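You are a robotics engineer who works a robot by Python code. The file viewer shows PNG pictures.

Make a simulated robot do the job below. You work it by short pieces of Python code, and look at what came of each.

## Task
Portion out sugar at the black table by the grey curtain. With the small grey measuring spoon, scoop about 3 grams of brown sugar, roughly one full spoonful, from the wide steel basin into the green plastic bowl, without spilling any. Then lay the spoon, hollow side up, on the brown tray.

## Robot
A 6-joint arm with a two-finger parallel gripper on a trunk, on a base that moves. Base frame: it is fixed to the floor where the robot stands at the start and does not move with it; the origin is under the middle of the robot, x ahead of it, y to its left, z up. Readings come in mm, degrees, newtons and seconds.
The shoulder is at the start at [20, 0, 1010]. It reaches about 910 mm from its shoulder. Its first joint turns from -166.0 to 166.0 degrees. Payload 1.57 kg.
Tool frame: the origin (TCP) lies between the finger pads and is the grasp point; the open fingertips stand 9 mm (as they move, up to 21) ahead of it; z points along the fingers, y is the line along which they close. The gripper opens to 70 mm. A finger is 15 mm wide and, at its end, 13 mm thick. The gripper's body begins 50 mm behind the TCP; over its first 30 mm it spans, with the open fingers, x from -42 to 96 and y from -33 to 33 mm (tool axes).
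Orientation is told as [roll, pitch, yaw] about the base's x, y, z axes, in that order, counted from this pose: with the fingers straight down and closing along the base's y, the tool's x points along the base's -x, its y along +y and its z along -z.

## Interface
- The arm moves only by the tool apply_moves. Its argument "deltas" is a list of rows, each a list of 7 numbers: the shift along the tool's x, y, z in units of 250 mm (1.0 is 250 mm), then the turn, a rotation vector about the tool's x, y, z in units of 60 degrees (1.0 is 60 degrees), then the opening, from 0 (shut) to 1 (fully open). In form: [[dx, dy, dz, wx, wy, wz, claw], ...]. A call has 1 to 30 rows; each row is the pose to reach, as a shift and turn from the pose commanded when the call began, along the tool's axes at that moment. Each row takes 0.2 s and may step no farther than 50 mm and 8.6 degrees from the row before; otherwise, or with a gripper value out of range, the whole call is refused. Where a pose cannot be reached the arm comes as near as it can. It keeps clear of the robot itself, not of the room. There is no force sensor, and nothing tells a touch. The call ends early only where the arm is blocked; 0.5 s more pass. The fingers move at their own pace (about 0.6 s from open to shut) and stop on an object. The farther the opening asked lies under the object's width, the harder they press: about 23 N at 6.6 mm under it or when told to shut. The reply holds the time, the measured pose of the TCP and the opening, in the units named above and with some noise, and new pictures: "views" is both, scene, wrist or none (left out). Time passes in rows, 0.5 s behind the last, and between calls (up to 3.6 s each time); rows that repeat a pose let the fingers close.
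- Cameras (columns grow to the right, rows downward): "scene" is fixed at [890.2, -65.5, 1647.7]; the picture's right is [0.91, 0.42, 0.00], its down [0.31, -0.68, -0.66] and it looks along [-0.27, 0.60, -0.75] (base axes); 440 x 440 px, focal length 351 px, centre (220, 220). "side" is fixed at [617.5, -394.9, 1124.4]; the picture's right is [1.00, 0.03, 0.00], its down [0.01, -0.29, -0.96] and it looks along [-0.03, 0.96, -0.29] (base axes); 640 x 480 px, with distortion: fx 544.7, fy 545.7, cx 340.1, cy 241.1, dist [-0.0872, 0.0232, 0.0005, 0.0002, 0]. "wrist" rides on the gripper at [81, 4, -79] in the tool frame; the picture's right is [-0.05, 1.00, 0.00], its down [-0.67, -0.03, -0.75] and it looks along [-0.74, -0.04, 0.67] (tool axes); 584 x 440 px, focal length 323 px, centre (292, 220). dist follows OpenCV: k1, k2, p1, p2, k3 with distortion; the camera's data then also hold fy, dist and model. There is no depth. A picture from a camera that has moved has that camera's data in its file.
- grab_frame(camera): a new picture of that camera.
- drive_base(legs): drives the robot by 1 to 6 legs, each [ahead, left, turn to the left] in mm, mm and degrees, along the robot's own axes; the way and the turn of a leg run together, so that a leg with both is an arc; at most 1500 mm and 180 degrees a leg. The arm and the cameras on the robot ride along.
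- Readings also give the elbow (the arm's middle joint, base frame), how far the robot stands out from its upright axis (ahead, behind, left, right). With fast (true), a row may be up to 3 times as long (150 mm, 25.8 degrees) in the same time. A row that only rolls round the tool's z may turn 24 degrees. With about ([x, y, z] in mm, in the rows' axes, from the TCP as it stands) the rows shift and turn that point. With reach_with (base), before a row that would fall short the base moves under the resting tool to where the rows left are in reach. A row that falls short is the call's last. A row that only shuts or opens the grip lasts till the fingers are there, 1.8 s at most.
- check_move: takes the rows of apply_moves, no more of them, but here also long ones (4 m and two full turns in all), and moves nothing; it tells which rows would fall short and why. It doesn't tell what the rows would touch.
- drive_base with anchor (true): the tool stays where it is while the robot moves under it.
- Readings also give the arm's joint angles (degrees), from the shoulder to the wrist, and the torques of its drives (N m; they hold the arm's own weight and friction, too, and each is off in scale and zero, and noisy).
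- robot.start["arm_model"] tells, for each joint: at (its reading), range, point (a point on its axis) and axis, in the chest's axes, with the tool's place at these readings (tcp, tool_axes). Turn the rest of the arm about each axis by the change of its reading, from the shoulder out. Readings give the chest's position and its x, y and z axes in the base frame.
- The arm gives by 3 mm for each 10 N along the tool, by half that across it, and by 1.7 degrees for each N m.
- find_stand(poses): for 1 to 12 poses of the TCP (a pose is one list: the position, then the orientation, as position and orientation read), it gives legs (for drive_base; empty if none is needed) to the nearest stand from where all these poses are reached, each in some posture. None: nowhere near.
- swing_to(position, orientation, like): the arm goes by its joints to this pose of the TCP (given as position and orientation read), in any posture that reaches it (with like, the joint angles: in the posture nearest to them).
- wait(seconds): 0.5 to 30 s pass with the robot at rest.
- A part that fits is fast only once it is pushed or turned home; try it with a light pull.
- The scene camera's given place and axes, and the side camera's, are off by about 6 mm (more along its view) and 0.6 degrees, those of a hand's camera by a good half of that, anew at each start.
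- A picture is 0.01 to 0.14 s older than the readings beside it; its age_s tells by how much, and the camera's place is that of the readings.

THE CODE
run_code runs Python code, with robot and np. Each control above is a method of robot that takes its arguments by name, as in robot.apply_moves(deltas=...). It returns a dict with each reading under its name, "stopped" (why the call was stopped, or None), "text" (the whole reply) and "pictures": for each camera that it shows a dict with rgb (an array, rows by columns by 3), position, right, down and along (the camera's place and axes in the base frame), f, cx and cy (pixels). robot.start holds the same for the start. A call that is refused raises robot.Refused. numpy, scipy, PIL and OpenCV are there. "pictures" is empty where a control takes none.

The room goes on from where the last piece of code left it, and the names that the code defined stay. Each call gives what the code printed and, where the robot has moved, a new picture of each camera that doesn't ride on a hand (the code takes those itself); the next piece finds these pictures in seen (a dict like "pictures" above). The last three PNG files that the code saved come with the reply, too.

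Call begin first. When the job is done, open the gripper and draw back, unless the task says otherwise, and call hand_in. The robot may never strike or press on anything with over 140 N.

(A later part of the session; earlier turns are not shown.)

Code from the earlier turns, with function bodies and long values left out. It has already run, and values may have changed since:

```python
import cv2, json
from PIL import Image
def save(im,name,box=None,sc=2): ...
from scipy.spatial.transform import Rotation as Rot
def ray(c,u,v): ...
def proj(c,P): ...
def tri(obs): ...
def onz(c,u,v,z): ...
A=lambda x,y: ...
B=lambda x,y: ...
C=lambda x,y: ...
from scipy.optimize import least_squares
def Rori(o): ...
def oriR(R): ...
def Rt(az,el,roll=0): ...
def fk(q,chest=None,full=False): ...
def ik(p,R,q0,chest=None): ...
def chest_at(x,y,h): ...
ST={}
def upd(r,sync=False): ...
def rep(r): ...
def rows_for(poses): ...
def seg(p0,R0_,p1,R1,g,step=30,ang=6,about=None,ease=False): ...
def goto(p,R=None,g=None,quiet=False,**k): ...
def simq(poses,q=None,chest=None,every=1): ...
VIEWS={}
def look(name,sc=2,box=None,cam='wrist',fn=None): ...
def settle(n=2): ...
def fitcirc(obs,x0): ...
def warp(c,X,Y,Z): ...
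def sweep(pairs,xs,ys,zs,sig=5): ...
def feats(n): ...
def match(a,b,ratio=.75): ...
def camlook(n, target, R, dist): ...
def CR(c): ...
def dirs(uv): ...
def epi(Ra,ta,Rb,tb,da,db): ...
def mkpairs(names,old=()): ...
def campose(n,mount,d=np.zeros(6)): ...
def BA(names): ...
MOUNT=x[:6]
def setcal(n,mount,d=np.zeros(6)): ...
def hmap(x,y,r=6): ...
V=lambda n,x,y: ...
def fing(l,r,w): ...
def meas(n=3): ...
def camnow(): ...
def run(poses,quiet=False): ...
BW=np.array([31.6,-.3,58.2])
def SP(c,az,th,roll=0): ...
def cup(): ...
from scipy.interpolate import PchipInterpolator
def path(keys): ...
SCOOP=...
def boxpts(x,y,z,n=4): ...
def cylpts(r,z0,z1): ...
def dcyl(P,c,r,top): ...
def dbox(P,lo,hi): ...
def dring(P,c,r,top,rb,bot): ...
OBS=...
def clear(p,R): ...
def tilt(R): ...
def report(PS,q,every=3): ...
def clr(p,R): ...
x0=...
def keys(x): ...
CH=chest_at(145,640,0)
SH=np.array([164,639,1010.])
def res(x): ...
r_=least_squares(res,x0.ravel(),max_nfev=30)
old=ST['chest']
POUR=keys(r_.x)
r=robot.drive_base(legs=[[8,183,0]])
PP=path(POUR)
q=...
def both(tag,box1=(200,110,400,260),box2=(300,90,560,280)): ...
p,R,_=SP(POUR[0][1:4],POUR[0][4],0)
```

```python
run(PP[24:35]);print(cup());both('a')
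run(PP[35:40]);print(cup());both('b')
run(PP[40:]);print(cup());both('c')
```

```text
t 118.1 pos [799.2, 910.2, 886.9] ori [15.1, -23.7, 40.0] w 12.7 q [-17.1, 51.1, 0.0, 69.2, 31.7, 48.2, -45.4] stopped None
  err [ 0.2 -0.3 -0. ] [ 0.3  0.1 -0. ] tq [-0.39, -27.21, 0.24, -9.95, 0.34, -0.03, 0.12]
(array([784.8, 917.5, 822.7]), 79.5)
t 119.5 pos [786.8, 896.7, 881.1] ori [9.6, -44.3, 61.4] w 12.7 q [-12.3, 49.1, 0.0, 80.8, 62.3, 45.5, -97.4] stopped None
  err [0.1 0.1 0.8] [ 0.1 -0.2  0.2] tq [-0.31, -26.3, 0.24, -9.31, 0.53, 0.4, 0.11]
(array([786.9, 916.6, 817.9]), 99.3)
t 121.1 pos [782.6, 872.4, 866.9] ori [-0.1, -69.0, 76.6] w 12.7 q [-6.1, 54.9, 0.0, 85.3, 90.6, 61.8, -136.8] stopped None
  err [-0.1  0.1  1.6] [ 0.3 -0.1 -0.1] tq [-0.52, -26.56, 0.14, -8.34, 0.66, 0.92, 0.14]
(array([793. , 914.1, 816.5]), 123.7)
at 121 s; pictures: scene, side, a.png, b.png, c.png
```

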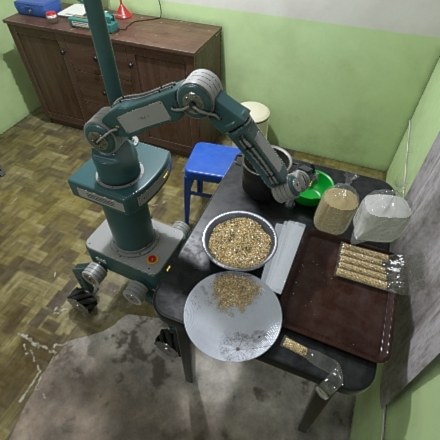

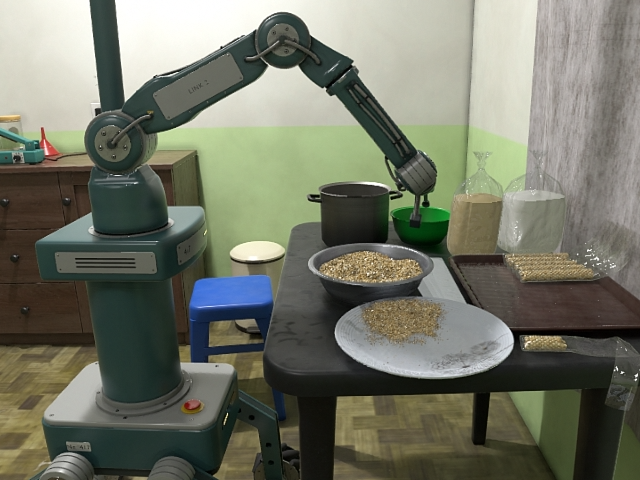

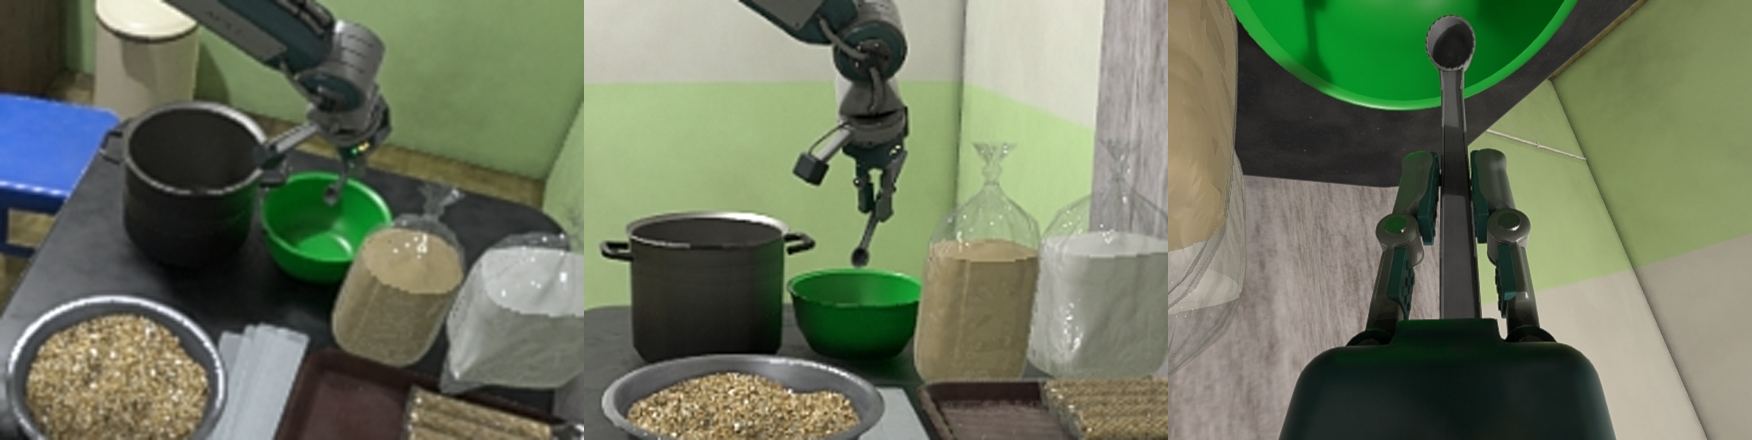

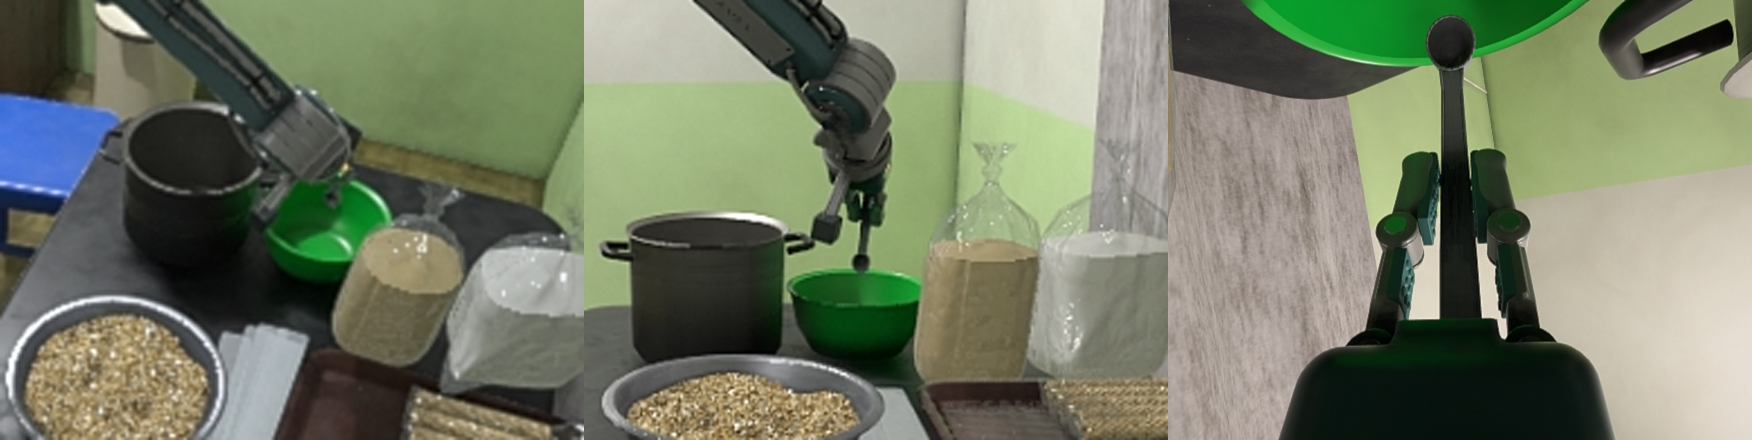

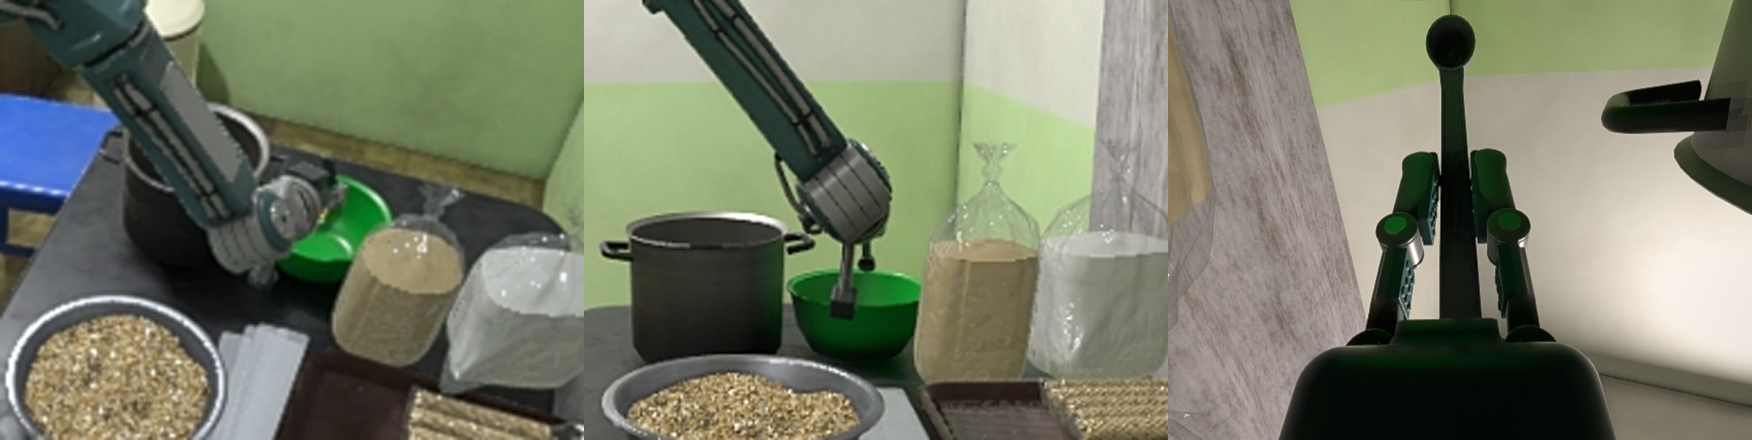

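```python
run(PP[::-1][1:]+[SP(POUR[0][1:4],POUR[0][4],0)],True)
goto(ST['p']+[0,0,45],step=15,quiet=True)
p,R,_=SP([730,740,865],70,0);goto(p,R,quiet=True)
p,R,_=SP([640,600,850],50,15);goto(p,R,quiet=True)
p,R,_=SP(SCOOP[0][1:4],45,50);goto(p,R,step=15,ang=4);settle();print(cup())
both('a',(170,170,330,290),(280,170,460,305))
```

```text
t 138.3 pos [601.6, 562.0, 844.4] ori [-0.1, 4.9, -134.7] w 12.7 q [11.7, 27.6, 0.0, 118.8, 8.2, 31.3, 115.9] stopped None
  err [ 1.  -0.1 -1. ] [ 0.2 -0.1  0.3] tq [-0.7, -17.95, 0.19, -6.98, -0.07, -0.1, 0.1]
(array([627.5, 588.7, 788.2]), 49.7)
at 139 s; pictures: scene, side, a.png
```

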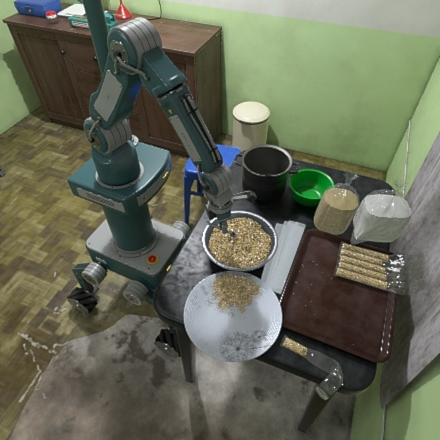

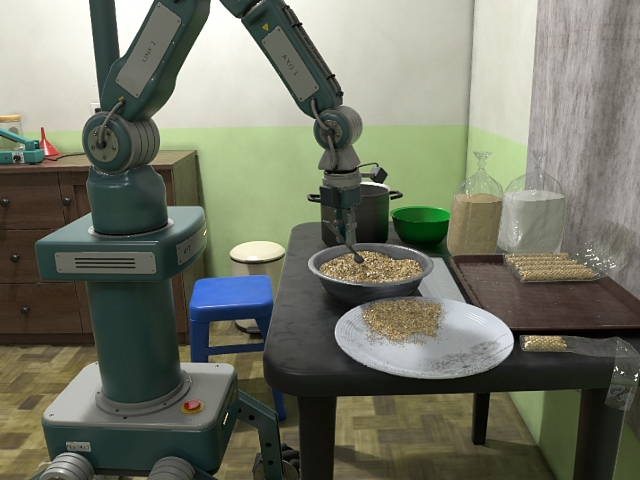

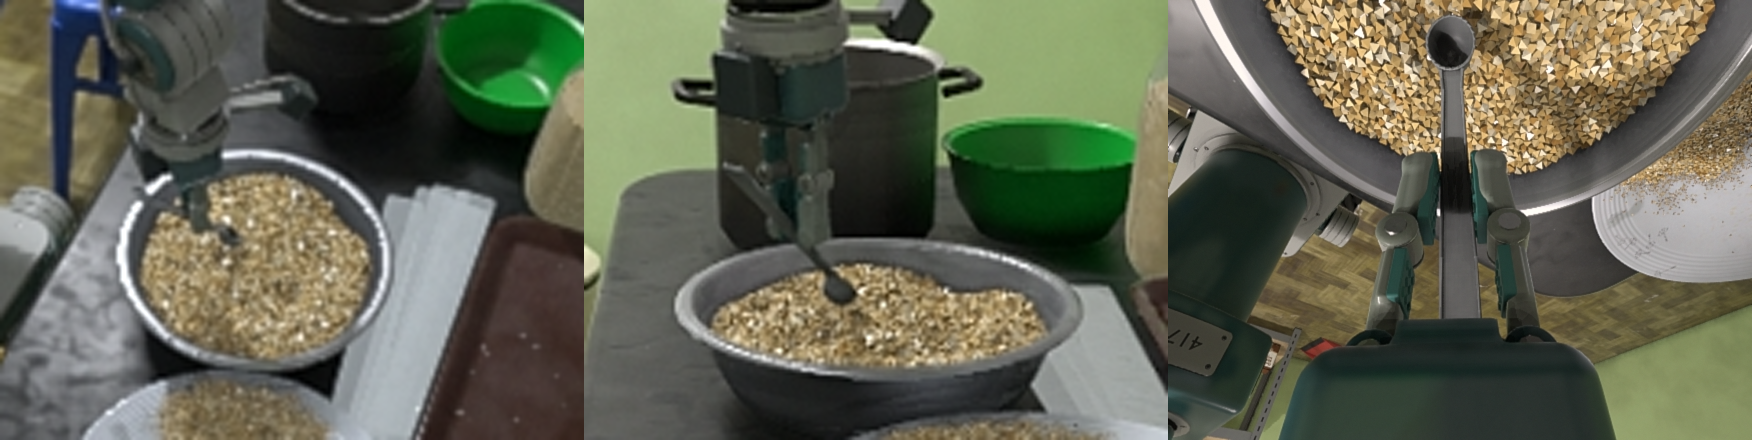

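```python
PS=path(SCOOP)
CB=(212,0,372,130)
def mont(ims,name,sc=3.5):
    save(np.hstack([i[CB[1]:CB[3],CB[0]:CB[2]] for i in ims]),name,None,sc)
def wimg(): return robot.grab_frame(camera='wrist')['pictures']['wrist']['rgb']
ims=[]
run(PS[:3]);print(cup());ims.append(wimg())
run(PS[3:5]);print(cup());ims.append(wimg())
run(PS[5:7]);print(cup());ims.append(wimg())
mont(ims,'b.png')
both('a',(170,170,330,290),(280,170,460,305))
```

```text
t 139.9 pos [602.2, 564.4, 827.1] ori [-0.1, 5.0, -134.7] w 12.7 q [11.5, 29.8, 0.0, 118.8, 8.8, 29.0, 115.4] stopped None
  err [ 0.4  1.  -2.5] [ 0.3 -0.1  0.3] tq [-0.49, -19.61, 0.13, -6.66, 0.03, -0.08, 0.06]
(array([627.6, 590.7, 771.9]), 49.7)
t 140.9 pos [603.9, 565.3, 820.8] ori [-0.1, 5.0, -134.7] w 12.7 q [11.3, 30.8, 0.0, 118.4, 9.0, 28.3, 115.4] stopped None
  err [ 0.4  0.2 -1.3] [ 0.3 -0.1  0.3] tq [-0.25, -19.03, 0.31, -6.66, -0.07, 0.04, 0.13]
(array([629.3, 591.6, 765.6]), 49.7)
t 142.0 pos [605.4, 567.9, 817.2] ori [0.1, 5.4, -134.7] w 12.7 q [11.1, 31.4, 0.0, 118.5, 9.8, 27.4, 114.8] stopped None
  err [-0.2  0.7  0.5] [-0.1 -0.1  0.3] tq [-0.1, -18.8, 0.14, -6.37, 0.12, -0.16, 0.03]
(array([631.2, 594.3, 762.2]), 49.3)
at 143 s; pictures: scene, side, b.png, a.png
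```

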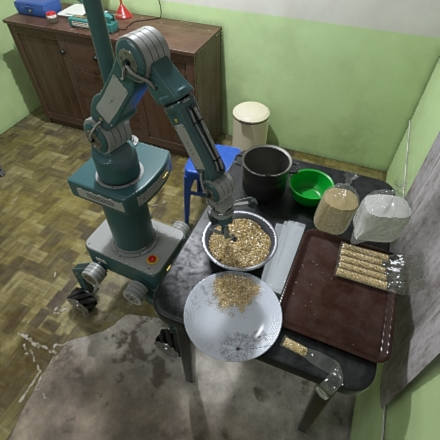

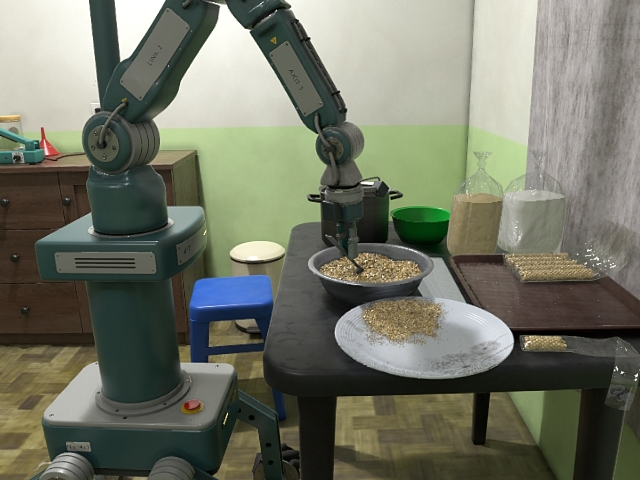

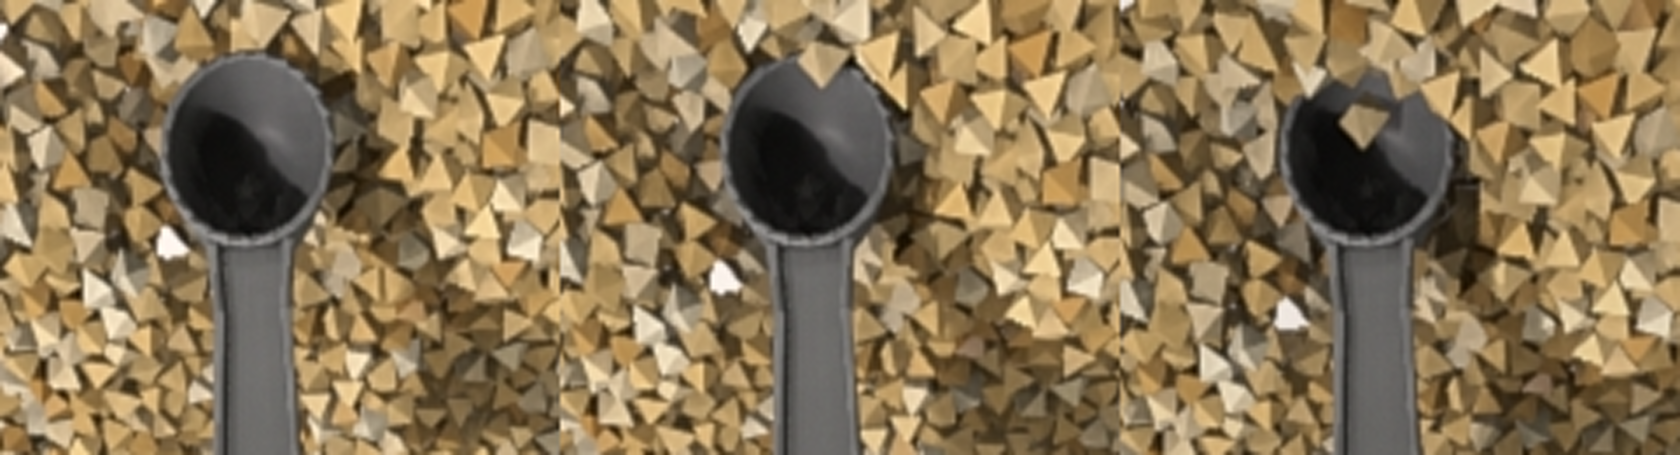

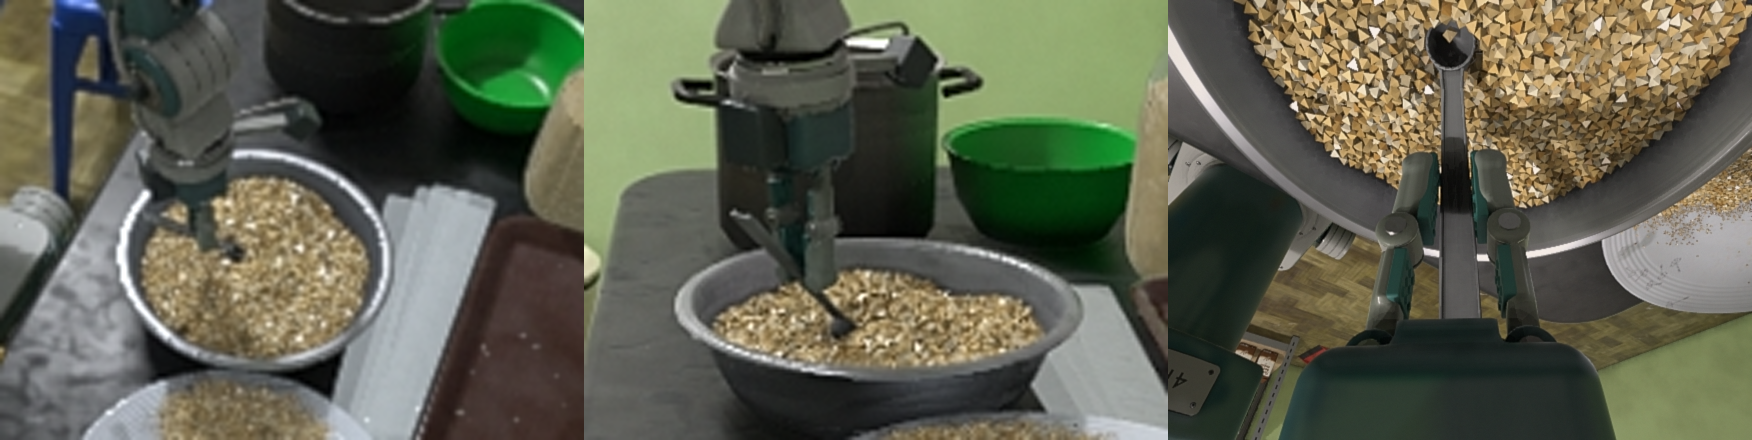

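```python
ims=[]
run(PS[7:12]);print(cup());ims.append(wimg())
run(PS[12:17]);print(cup());ims.append(wimg())
run(PS[17:]);print(cup());ims.append(wimg())
mont(ims,'b.png')
both('a',(170,170,330,290),(280,170,460,305))
```

```text
t 147.8 pos [613.0, 575.2, 807.8] ori [-0.2, 14.0, -135.1] w 12.7 q [13.1, 32.5, 0.0, 120.2, 31.9, 23.2, 92.8] stopped None
  err [-0.2  0.1 -0.3] [ 0.1  0.2 -0.1] tq [-0.08, -19.59, 0.18, -6.55, 0.16, 0.09, 0.05]
(array([644.3, 607.1, 759. ]), 40.7)
t 149.4 pos [616.4, 581.2, 799.1] ori [-0.3, 26.5, -135.0] w 12.7 q [17.0, 34.2, 0.0, 123.2, 68.7, 25.3, 53.8] stopped None
  err [-0.   1.6 -0.8] [0.3 0.1 0.1] tq [-0.3, -19.23, 0.12, -6.01, 0.11, 0.55, 0.1]
(array([654.3, 620. , 761.1]), 28.2)
t 152.7 pos [611.7, 574.9, 805.6] ori [-0.5, 54.6, -135.3] w 12.7 q [27.5, 40.7, 0.0, 127.1, 98.2, 52.0, 15.0] stopped None
  err [ 1.   0.6 -0.2] [0.1 0.3 0.1] tq [-0.56, -20.23, 0.29, -4.11, 0.28, 1.26, 0.05]
(array([657.9, 621.7, 797.6]), 0.3)
at 153 s; pictures: scene, side, b.png, a.png
```

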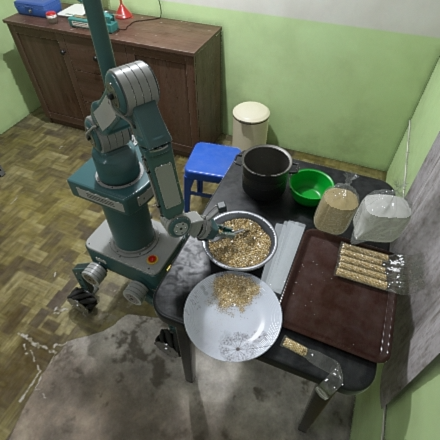

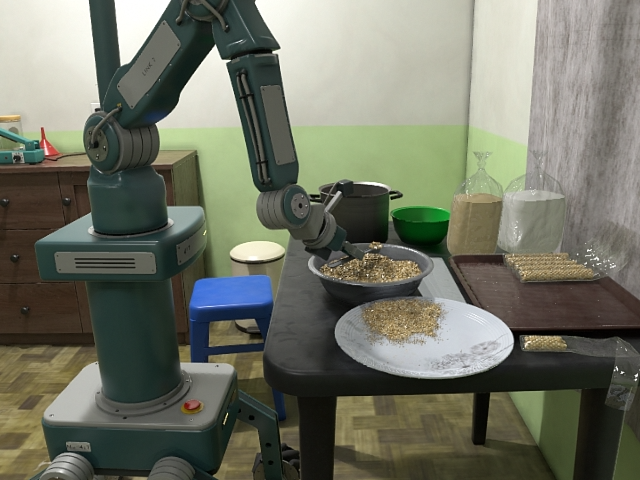

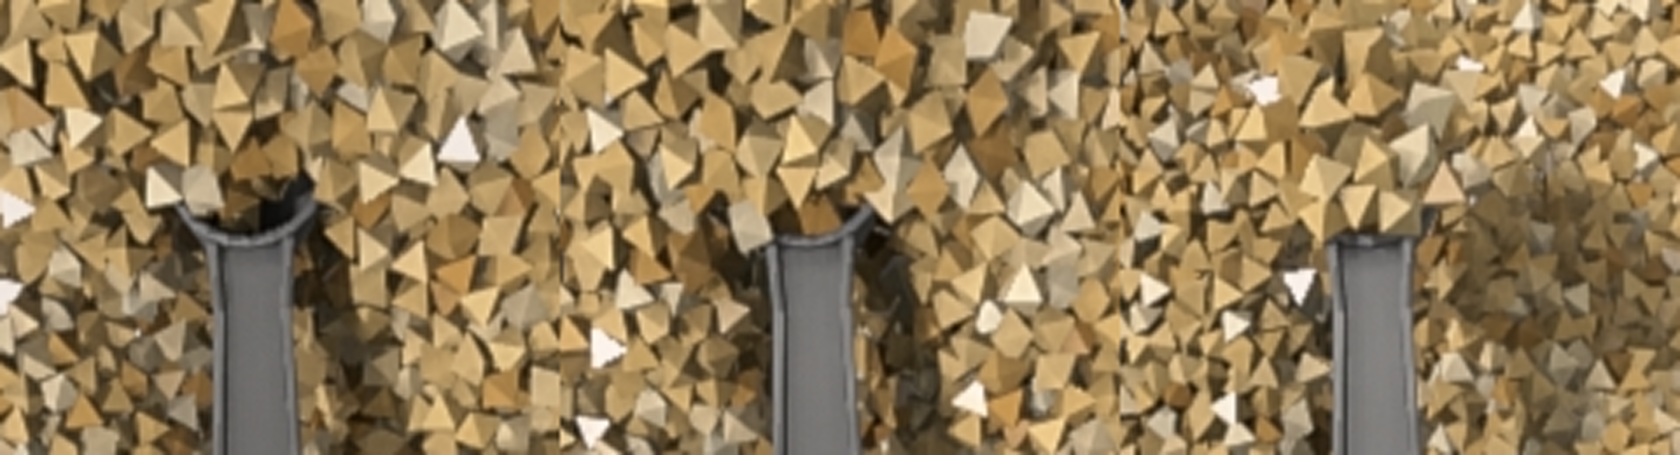

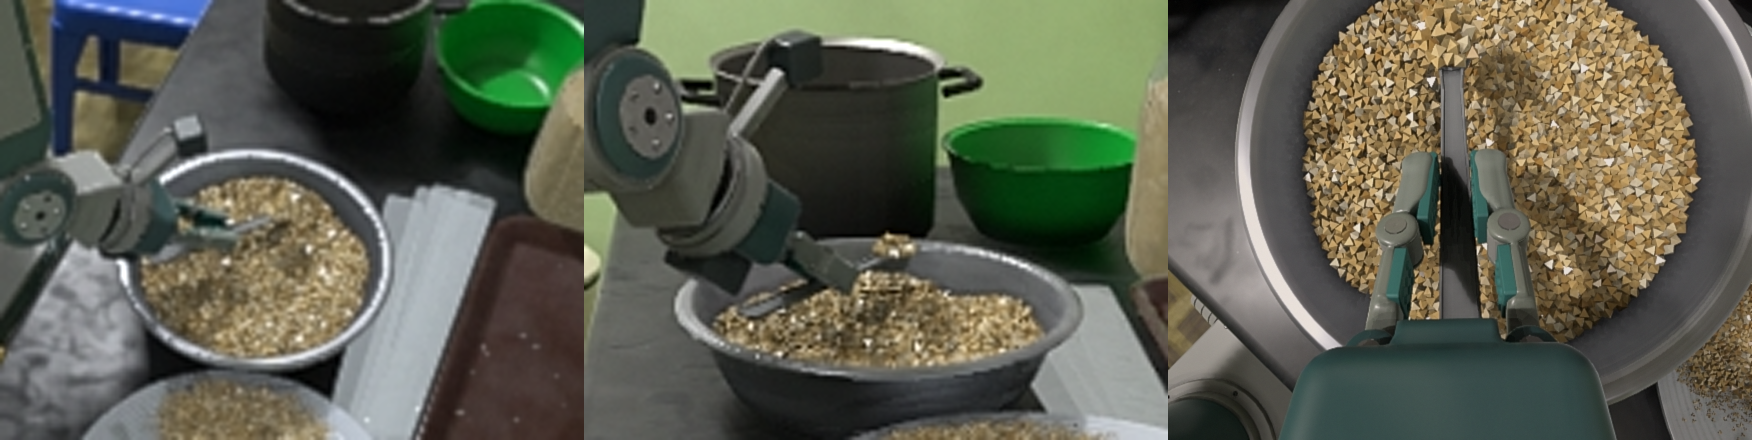

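```python
def cupto(c,az,th=0,roll=0,n=10,quiet=True):
    p,R,_=SP(c,az,th,roll);c0=ST['p']+ST['R']@BW;rv=Rot.from_matrix(R@ST['R'].T).as_rotvec();out=[]
    for i in range(1,n+1):
        t=i/n;t=t*t*(3-2*t);Ri=Rot.from_rotvec(rv*t).as_matrix()@ST['R'];out.append((c0+(np.array(c)-c0)*t-Ri@BW,Ri,0))
    return run(out,quiet)
cupto([650,600,835],45,n=10);print(cup())
def sideavg(n=6):
    fr=[robot.grab_frame(camera='side')['pictures']['side'] for i in range(n)]
    return fr[0],np.mean([f['rgb'] for f in fr],0).astype(np.uint8)
def cupzoom(name):
    c,im=sideavg();uv=proj(c,cup()[0])[0].astype(int)
    a=cv2.resize(im[uv[1]-22:uv[1]+18,uv[0]-30:uv[0]+20],(750,600),interpolation=cv2.INTER_CUBIC)
    w=wimg();b=cv2.resize(w[0:100,232:332],(600,600),interpolation=cv2.INTER_CUBIC)
    Image.fromarray(np.hstack([a,b])).save(name);return w
W1=cupzoom('a.png')
```

```text
(array([649.7, 599.7, 832.9]), 0.3)
at 155 s; pictures: scene, side, a.png
```

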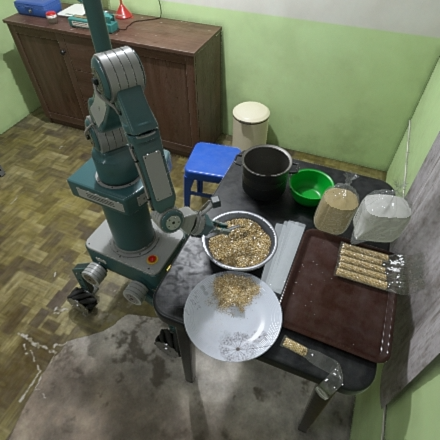

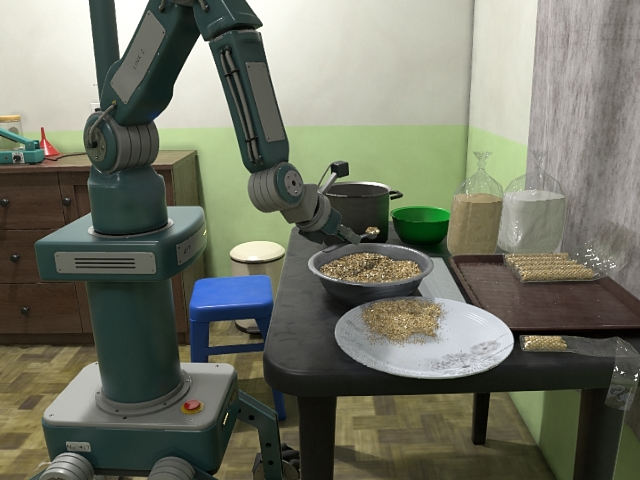

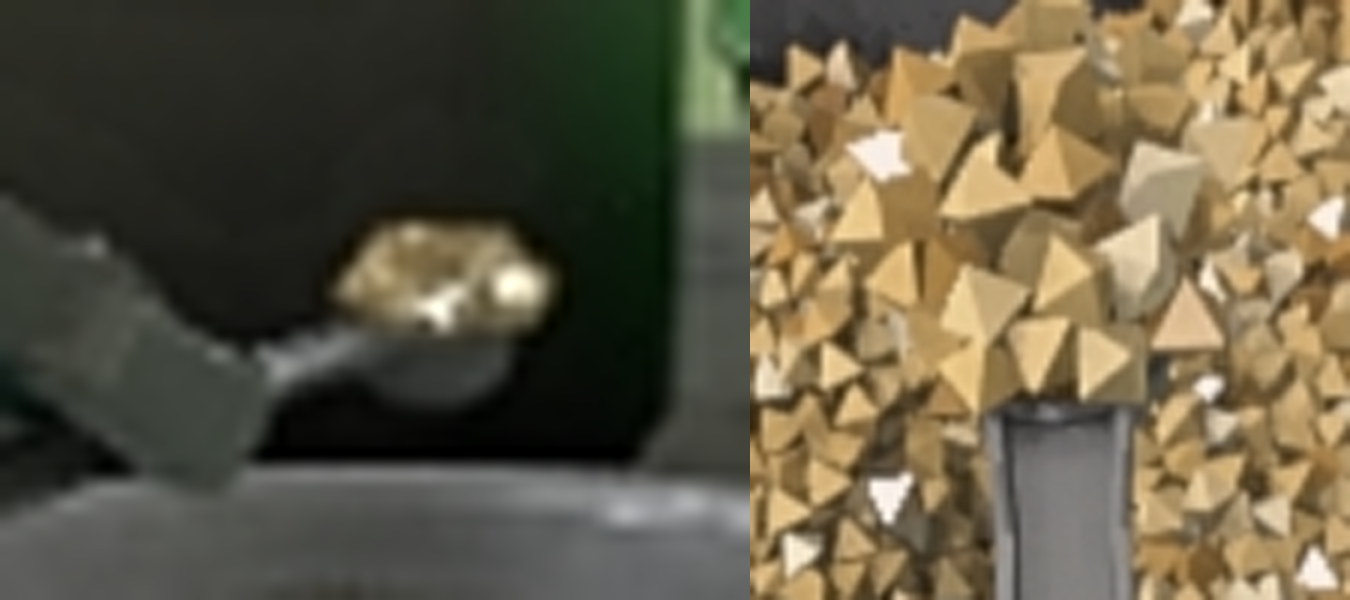

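```python
c0=[650,595,815]
cupto(c0,45,n=8)
K=[(0,*c0,45,0,0),(4,*c0,45,5,0),(10,*c0,45,-4,0),(14,*c0,45,0,0),(18,*c0,45,0,6),(24,*c0,45,0,-6),(28,*c0,45,0,0)]
run(path(K),True);w2=wimg()
cupto([665,615,820],60,n=5);cupto([640,580,815],70,n=5);cupto([650,600,835],70,n=5);print(cup())
W2=cupzoom('a.png');mont([W1,w2,W2],'b.png')
```

```text
(array([651.2, 601.2, 835.7]), 0.2)
at 167 s; pictures: scene, side, a.png, b.png
```

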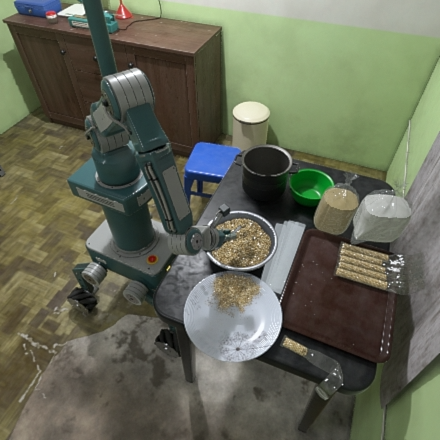

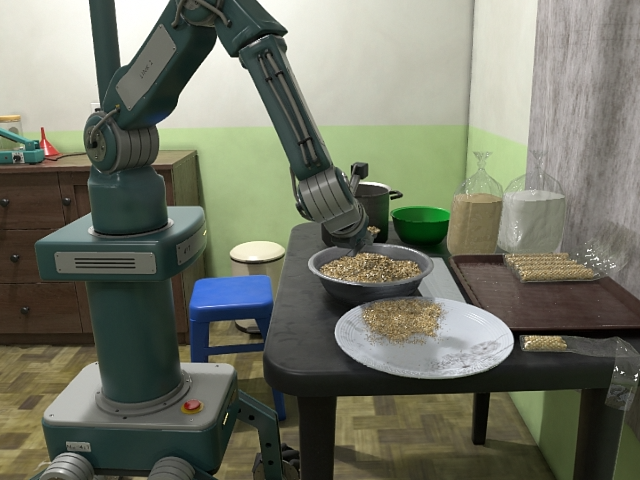

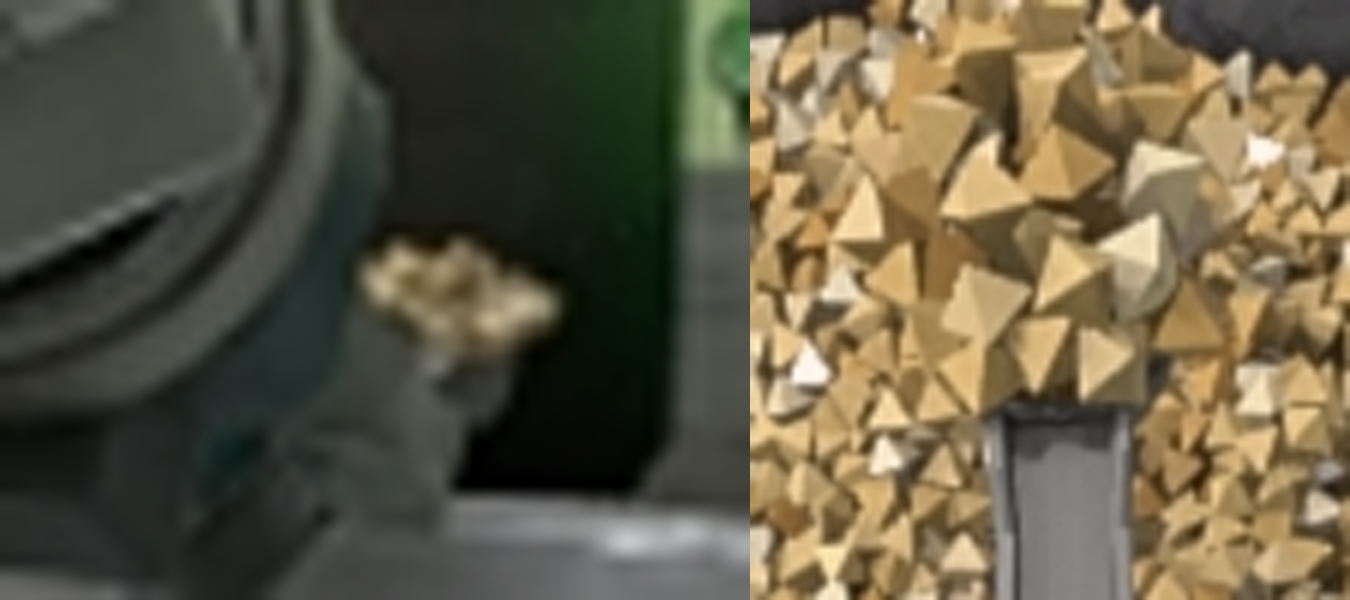

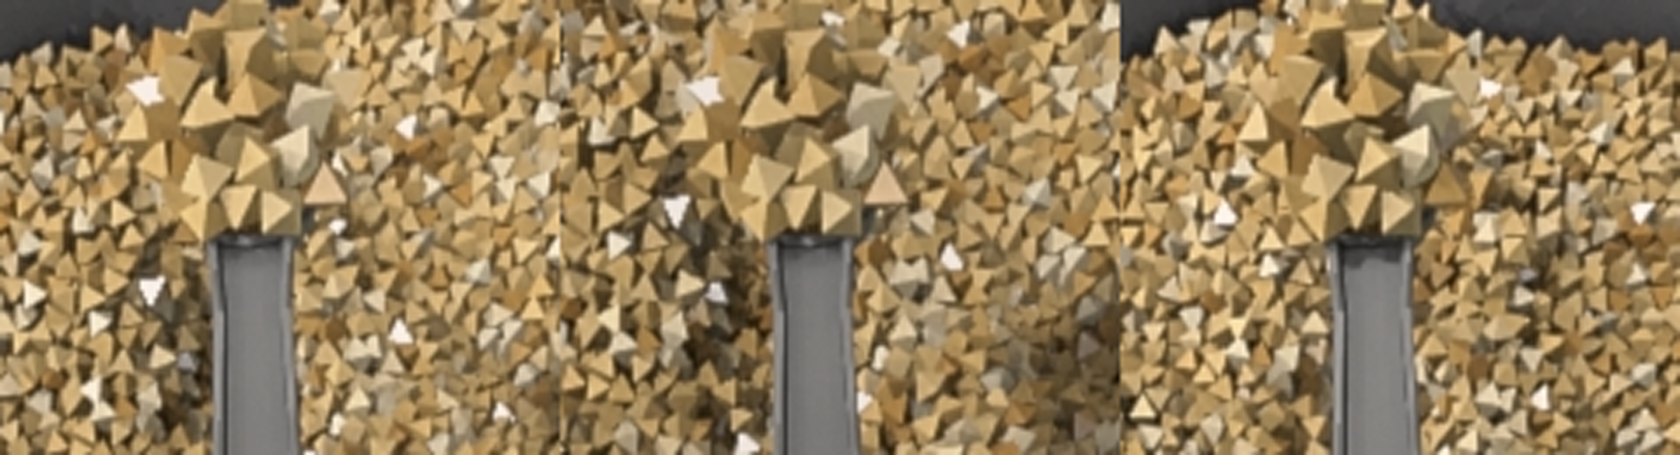

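```python
cupto([675,650,832],70,n=10)
tt=np.arange(1,31)/30;ss=tt**3*(10-15*tt+6*tt*tt)
wp=np.array([[675,650,832,70],[725,740,830,71],[765,835,826,73],[787,916,820,75]],float)
f=PchipInterpolator([0,.36,.72,1],wp,axis=0)
PC=[SP(v[:3],v[3],0) for v in f(ss)]
print(min(clear(p,R)[0] for p,R,_ in PC))
print(robot.check_move(deltas=[[float(x) for x in r] for r in rows_for(PC)])['text'][:300])
run(PC);print(cup())
look('full');save(VIEWS['full']['rgb'],'a.png',(232,0,332,100),7)
```

```text
(19.8, 'fing', 'green')
every row is in reach
t 176.0 pos [771.3, 853.5, 828.0] ori [0.2, 54.6, -104.7] w 12.7 q [-6.5, 53.3, 0.0, 88.0, 80.4, 50.6, 48.7] stopped None
  err [1.  1.1 0.2] [-0.1 -0.1  0.1] tq [0.05, -26.09, 0.18, -8.36, 0.59, 0.9, 0.09]
(array([787.9, 917.1, 820. ]), 0.2)
at 176 s; pictures: scene, side, full.png, a.png
```

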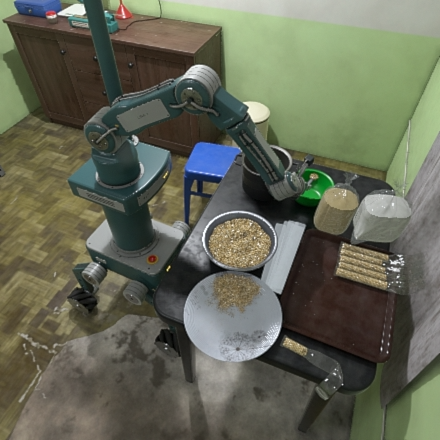

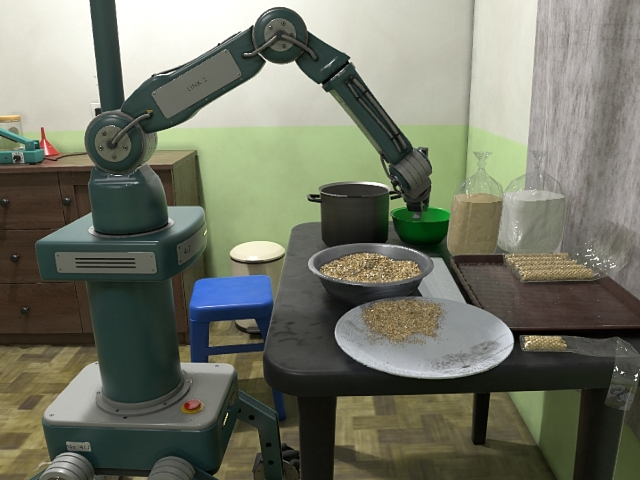

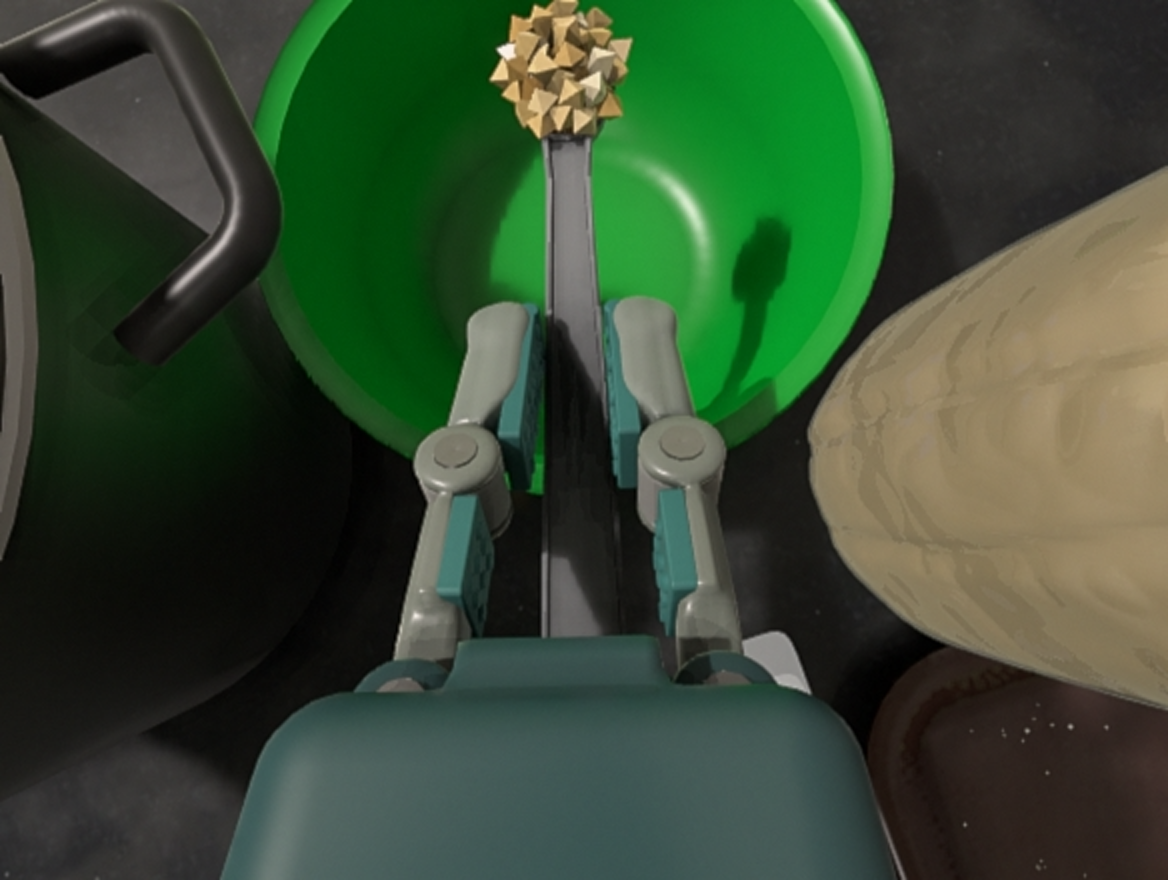

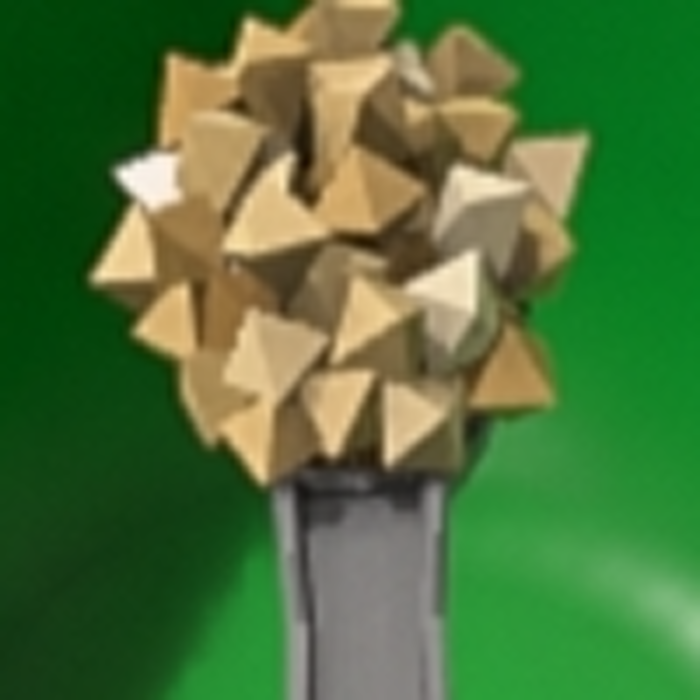

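```python
P2=[(0,787,916,820,75,0,0),(6,788,918,806,74,10,0),(14,787,920,788,72,30,0),(22,785,921,784,70,46,0),(28,780,924,795,70,50,-15),(36,775,925,825,70,48,-50),(44,775,924,828,71,46,-90),(52,781,920,815,73,38,-130),(60,785,917,803,74,20,-160),(66,788,916,800,75,3,-174),(72,792,914,800,76.6,-14,-180)]
PP2=path(P2)
q=report(PP2,ST['q'])
```

```text
0 [787.3 916.4 817.6] tilt 1.4 [-7.  53.4 87.6 79.1 49.2 50.3] 0.0 [(21.8, 'spoon', 'green'), (22.9, 'fing', 'poth')]
3 [787.9 917.4 810.6] tilt 6.2 [-8.2 52.6 87.  73.6 45.6 56.1] 0.0 [(21.4, 'spoon', 'green'), (22.2, 'fing', 'poth')]
6 [788.  918.3 803.6] tilt 12.1 [-9.8 51.7 86.  65.5 42.  64.8] 0.0 [(20.5, 'fing', 'poth'), (21.8, 'fing', 'green')]
9 [787.7 919.1 795.5] tilt 19.8 [-12.   51.   84.1  52.6  39.2  78.3] 0.0 [(18.5, 'fing', 'poth'), (22.3, 'fing', 'green')]
12 [787.2 919.8 789.1] tilt 27.7 [-14.4  51.   81.1  37.7  39.1  94.1] 0.0 [(16.2, 'fing', 'poth'), (24.7, 'fing', 'green')]
15 [786.6 920.3 786.5] tilt 34.6 [-16.7  51.5  77.5  24.9  41.8 107.7] 0.0 [(14.2, 'fing', 'poth'), (28.9, 'fing', 'green')]
18 [786.  920.6 784.7] tilt 41.4 [-18.8  52.7  73.2  14.4  46.6 118.9] 0.0 [(12.7, 'fing', 'poth'), (28.0, 'spoon', 'poth')]
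21 [785. 921. 784.] tilt 46.0 [-20.3  54.   69.7   8.5  51.  125. ] 0.0 [(11.1, 'fing', 'poth'), (24.7, 'spoon', 'poth')]
24 [782.7 922.5 787.7] tilt 48.8 [-21.1  54.8  66.9   5.5  54.5 122.8] 0.0 [(12.6, 'fing', 'poth'), (25.2, 'spoon', 'poth')]
27 [780. 924. 795.] tilt 50.2 [-21.5  55.2  64.6   4.2  57.2 114.1] 0.0 [(16.7, 'fing', 'poth'), (29.5, 'spoon', 'poth')]
30 [777.6 924.6 806.9] tilt 50.1 [-21.3  54.8  63.4   4.5  58.5 102.4] 0.0 [(20.5, 'fing', 'poth'), (27.7, 'body', 'bag')]
33 [775.5 924.9 820.5] tilt 50.2 [-21.   54.4  61.9   5.3  59.8  87.8] 0.0 [(24.9, 'fing', 'poth'), (31.2, 'body', 'bag')]
36 [775.  925.  825.7] tilt 50.9 [-20.9  55.   59.8   6.   60.8  73.2] 0.0 [(20.9, 'spoon', 'bag'), (32.0, 'spoon', 'poth')]
39 [775.  924.7 827.2] tilt 52.4 [-21.   56.1  57.3   6.5  61.8  57.9] 0.0 [(19.2, 'spoon', 'bag'), (31.9, 'spoon', 'poth')]
42 [775.  924.2 827.9] tilt 54.4 [-21.1  57.1  55.3   7.2  62.4  42.1] 0.0 [(19.3, 'spoon', 'bag'), (32.5, 'spoon', 'poth')]
45 [775.7 923.3 826.6] tilt 57.0 [-21.2  57.5  54.6   8.6  61.8  25.6] 0.0 [(31.3, 'spoon', 'bag'), (31.5, 'body', 'bag')]
48 [778.4 921.6 820.9] tilt 61.0 [-20.8  57.3  55.9  11.7  59.2   7.1] 0.0 [(31.2, 'body', 'bag'), (34.8, 'wrist', 'bag')]
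51 [781. 920. 815.] tilt 66.3 [-20.1  56.4  59.1  16.2  55.4 -11.3] 0.0 [(32.9, 'body', 'bag'), (35.9, 'wrist', 'bag')]
54 [782.6 918.7 809.9] tilt 73.2 [-18.8  54.4  64.5  23.7  50.3 -30.8] 0.0 [(29.1, 'body', 'bag'), (34.6, 'wrist', 'bag')]
57 [784.  917.6 805.1] tilt 81.9 [-16.9  52.4  70.9  35.5  45.4 -53.6] 0.0 [(25.7, 'cam', 'pot'), (26.2, 'body', 'bag')]
60 [785.5 916.8 802.3] tilt 90.8 [-14.8  51.2  76.3  49.7  43.2 -77.1] 0.0 [(26.4, 'body', 'bag'), (28.6, 'cam', 'pot')]
63 [786.9 916.4 800.5] tilt 100.1 [ -12.3   51.1   80.9   65.2   44.6 -100.6] 0.0 [(27.2, 'fing', 'poth'), (28.7, 'body', 'bag')]
66 [788.6 915.8 800. ] tilt 109.1 [  -9.9   52.3   83.7   77.8   49.3 -119. ] 0.0 [(23.9, 'fing', 'poth'), (29.6, 'wrist', 'bag')]
69 [790.6 914.8 800. ] tilt 117.7 [  -7.6   54.7   84.7   86.7   56.2 -132. ] 0.0 [(23.2, 'fing', 'poth'), (29.1, 'wrist', 'bag')]
71 [792. 914. 800.] tilt 123.4 [  -6.3   57.    84.4   91.    61.4 -137.9] 0.0 [(24.5, 'fing', 'poth'), (28.9, 'wrist', 'bag')]
at 176 s; pictures: none, as the robot has not moved
```

```python
P2=[(0,787,916,820,75,0,0),(6,790,917,806,75,10,0),(14,792,917,789,74,30,0),(22,792,917,786,73,46,0),(28,785,921,797,71,50,-15),(36,775,925,826,70,48,-50),(44,775,924,829,71,46,-90),(52,781,920,815,73,38,-130),(60,785,917,803,74,20,-160),(66,788,916,800,75,3,-174),(72,792,914,800,76.6,-14,-180)]
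PP2=path(P2);print(min(clear(p,R)[0] for p,R,_ in PP2))
ims=[]
run(PP2[:24],True);print(cup());ims.append(wimg())
run(PP2[24:52],True);print(cup());ims.append(wimg())
save(np.hstack(ims),'a.png',None,1.5)
```

```text
(18.1, 'spoon', 'bag')
(array([789.7, 919. , 788.4]), 48.1)
(array([780.8, 920. , 816.6]), 66.2)
at 187 s; pictures: scene, side, a.png
```

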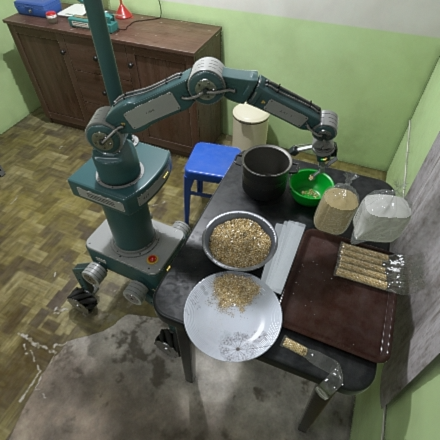

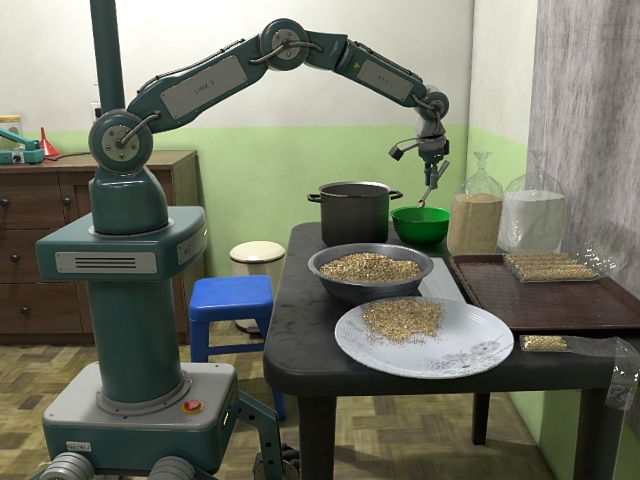

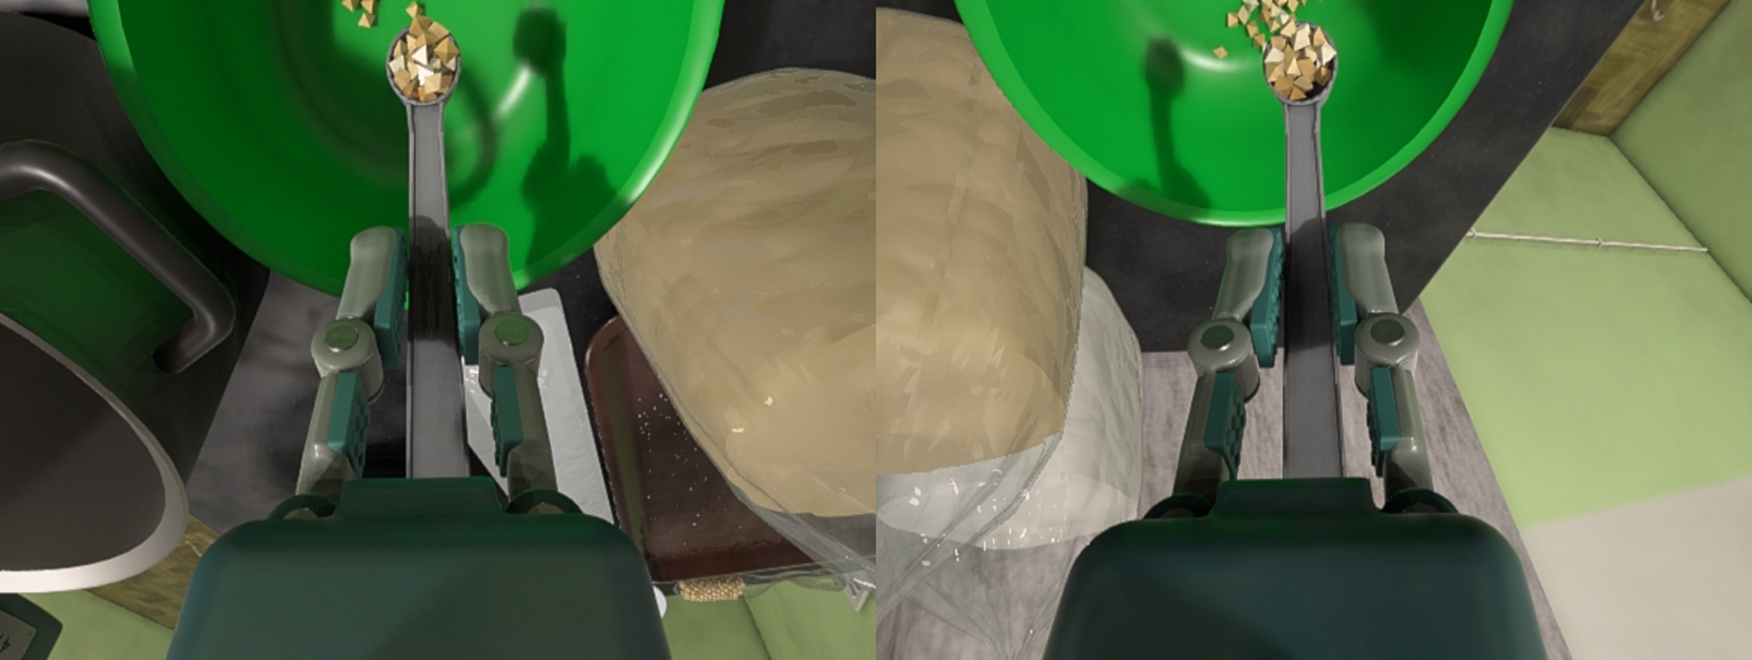

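```python
ims=[]
run(PP2[52:63],True);print(cup());ims.append(wimg())
run(PP2[63:],True);settle(4);print(cup());ims.append(wimg())
g=lambda im:(255*(im/255.)**.5).astype(np.uint8)
mont([g(i) for i in ims],'a.png',4)
both('b')
```

```text
(array([786.4, 916.6, 802.2]), 96.7)
(array([790.8, 914.4, 801.5]), 123.5)
at 193 s; pictures: scene, side, a.png, b.png
```

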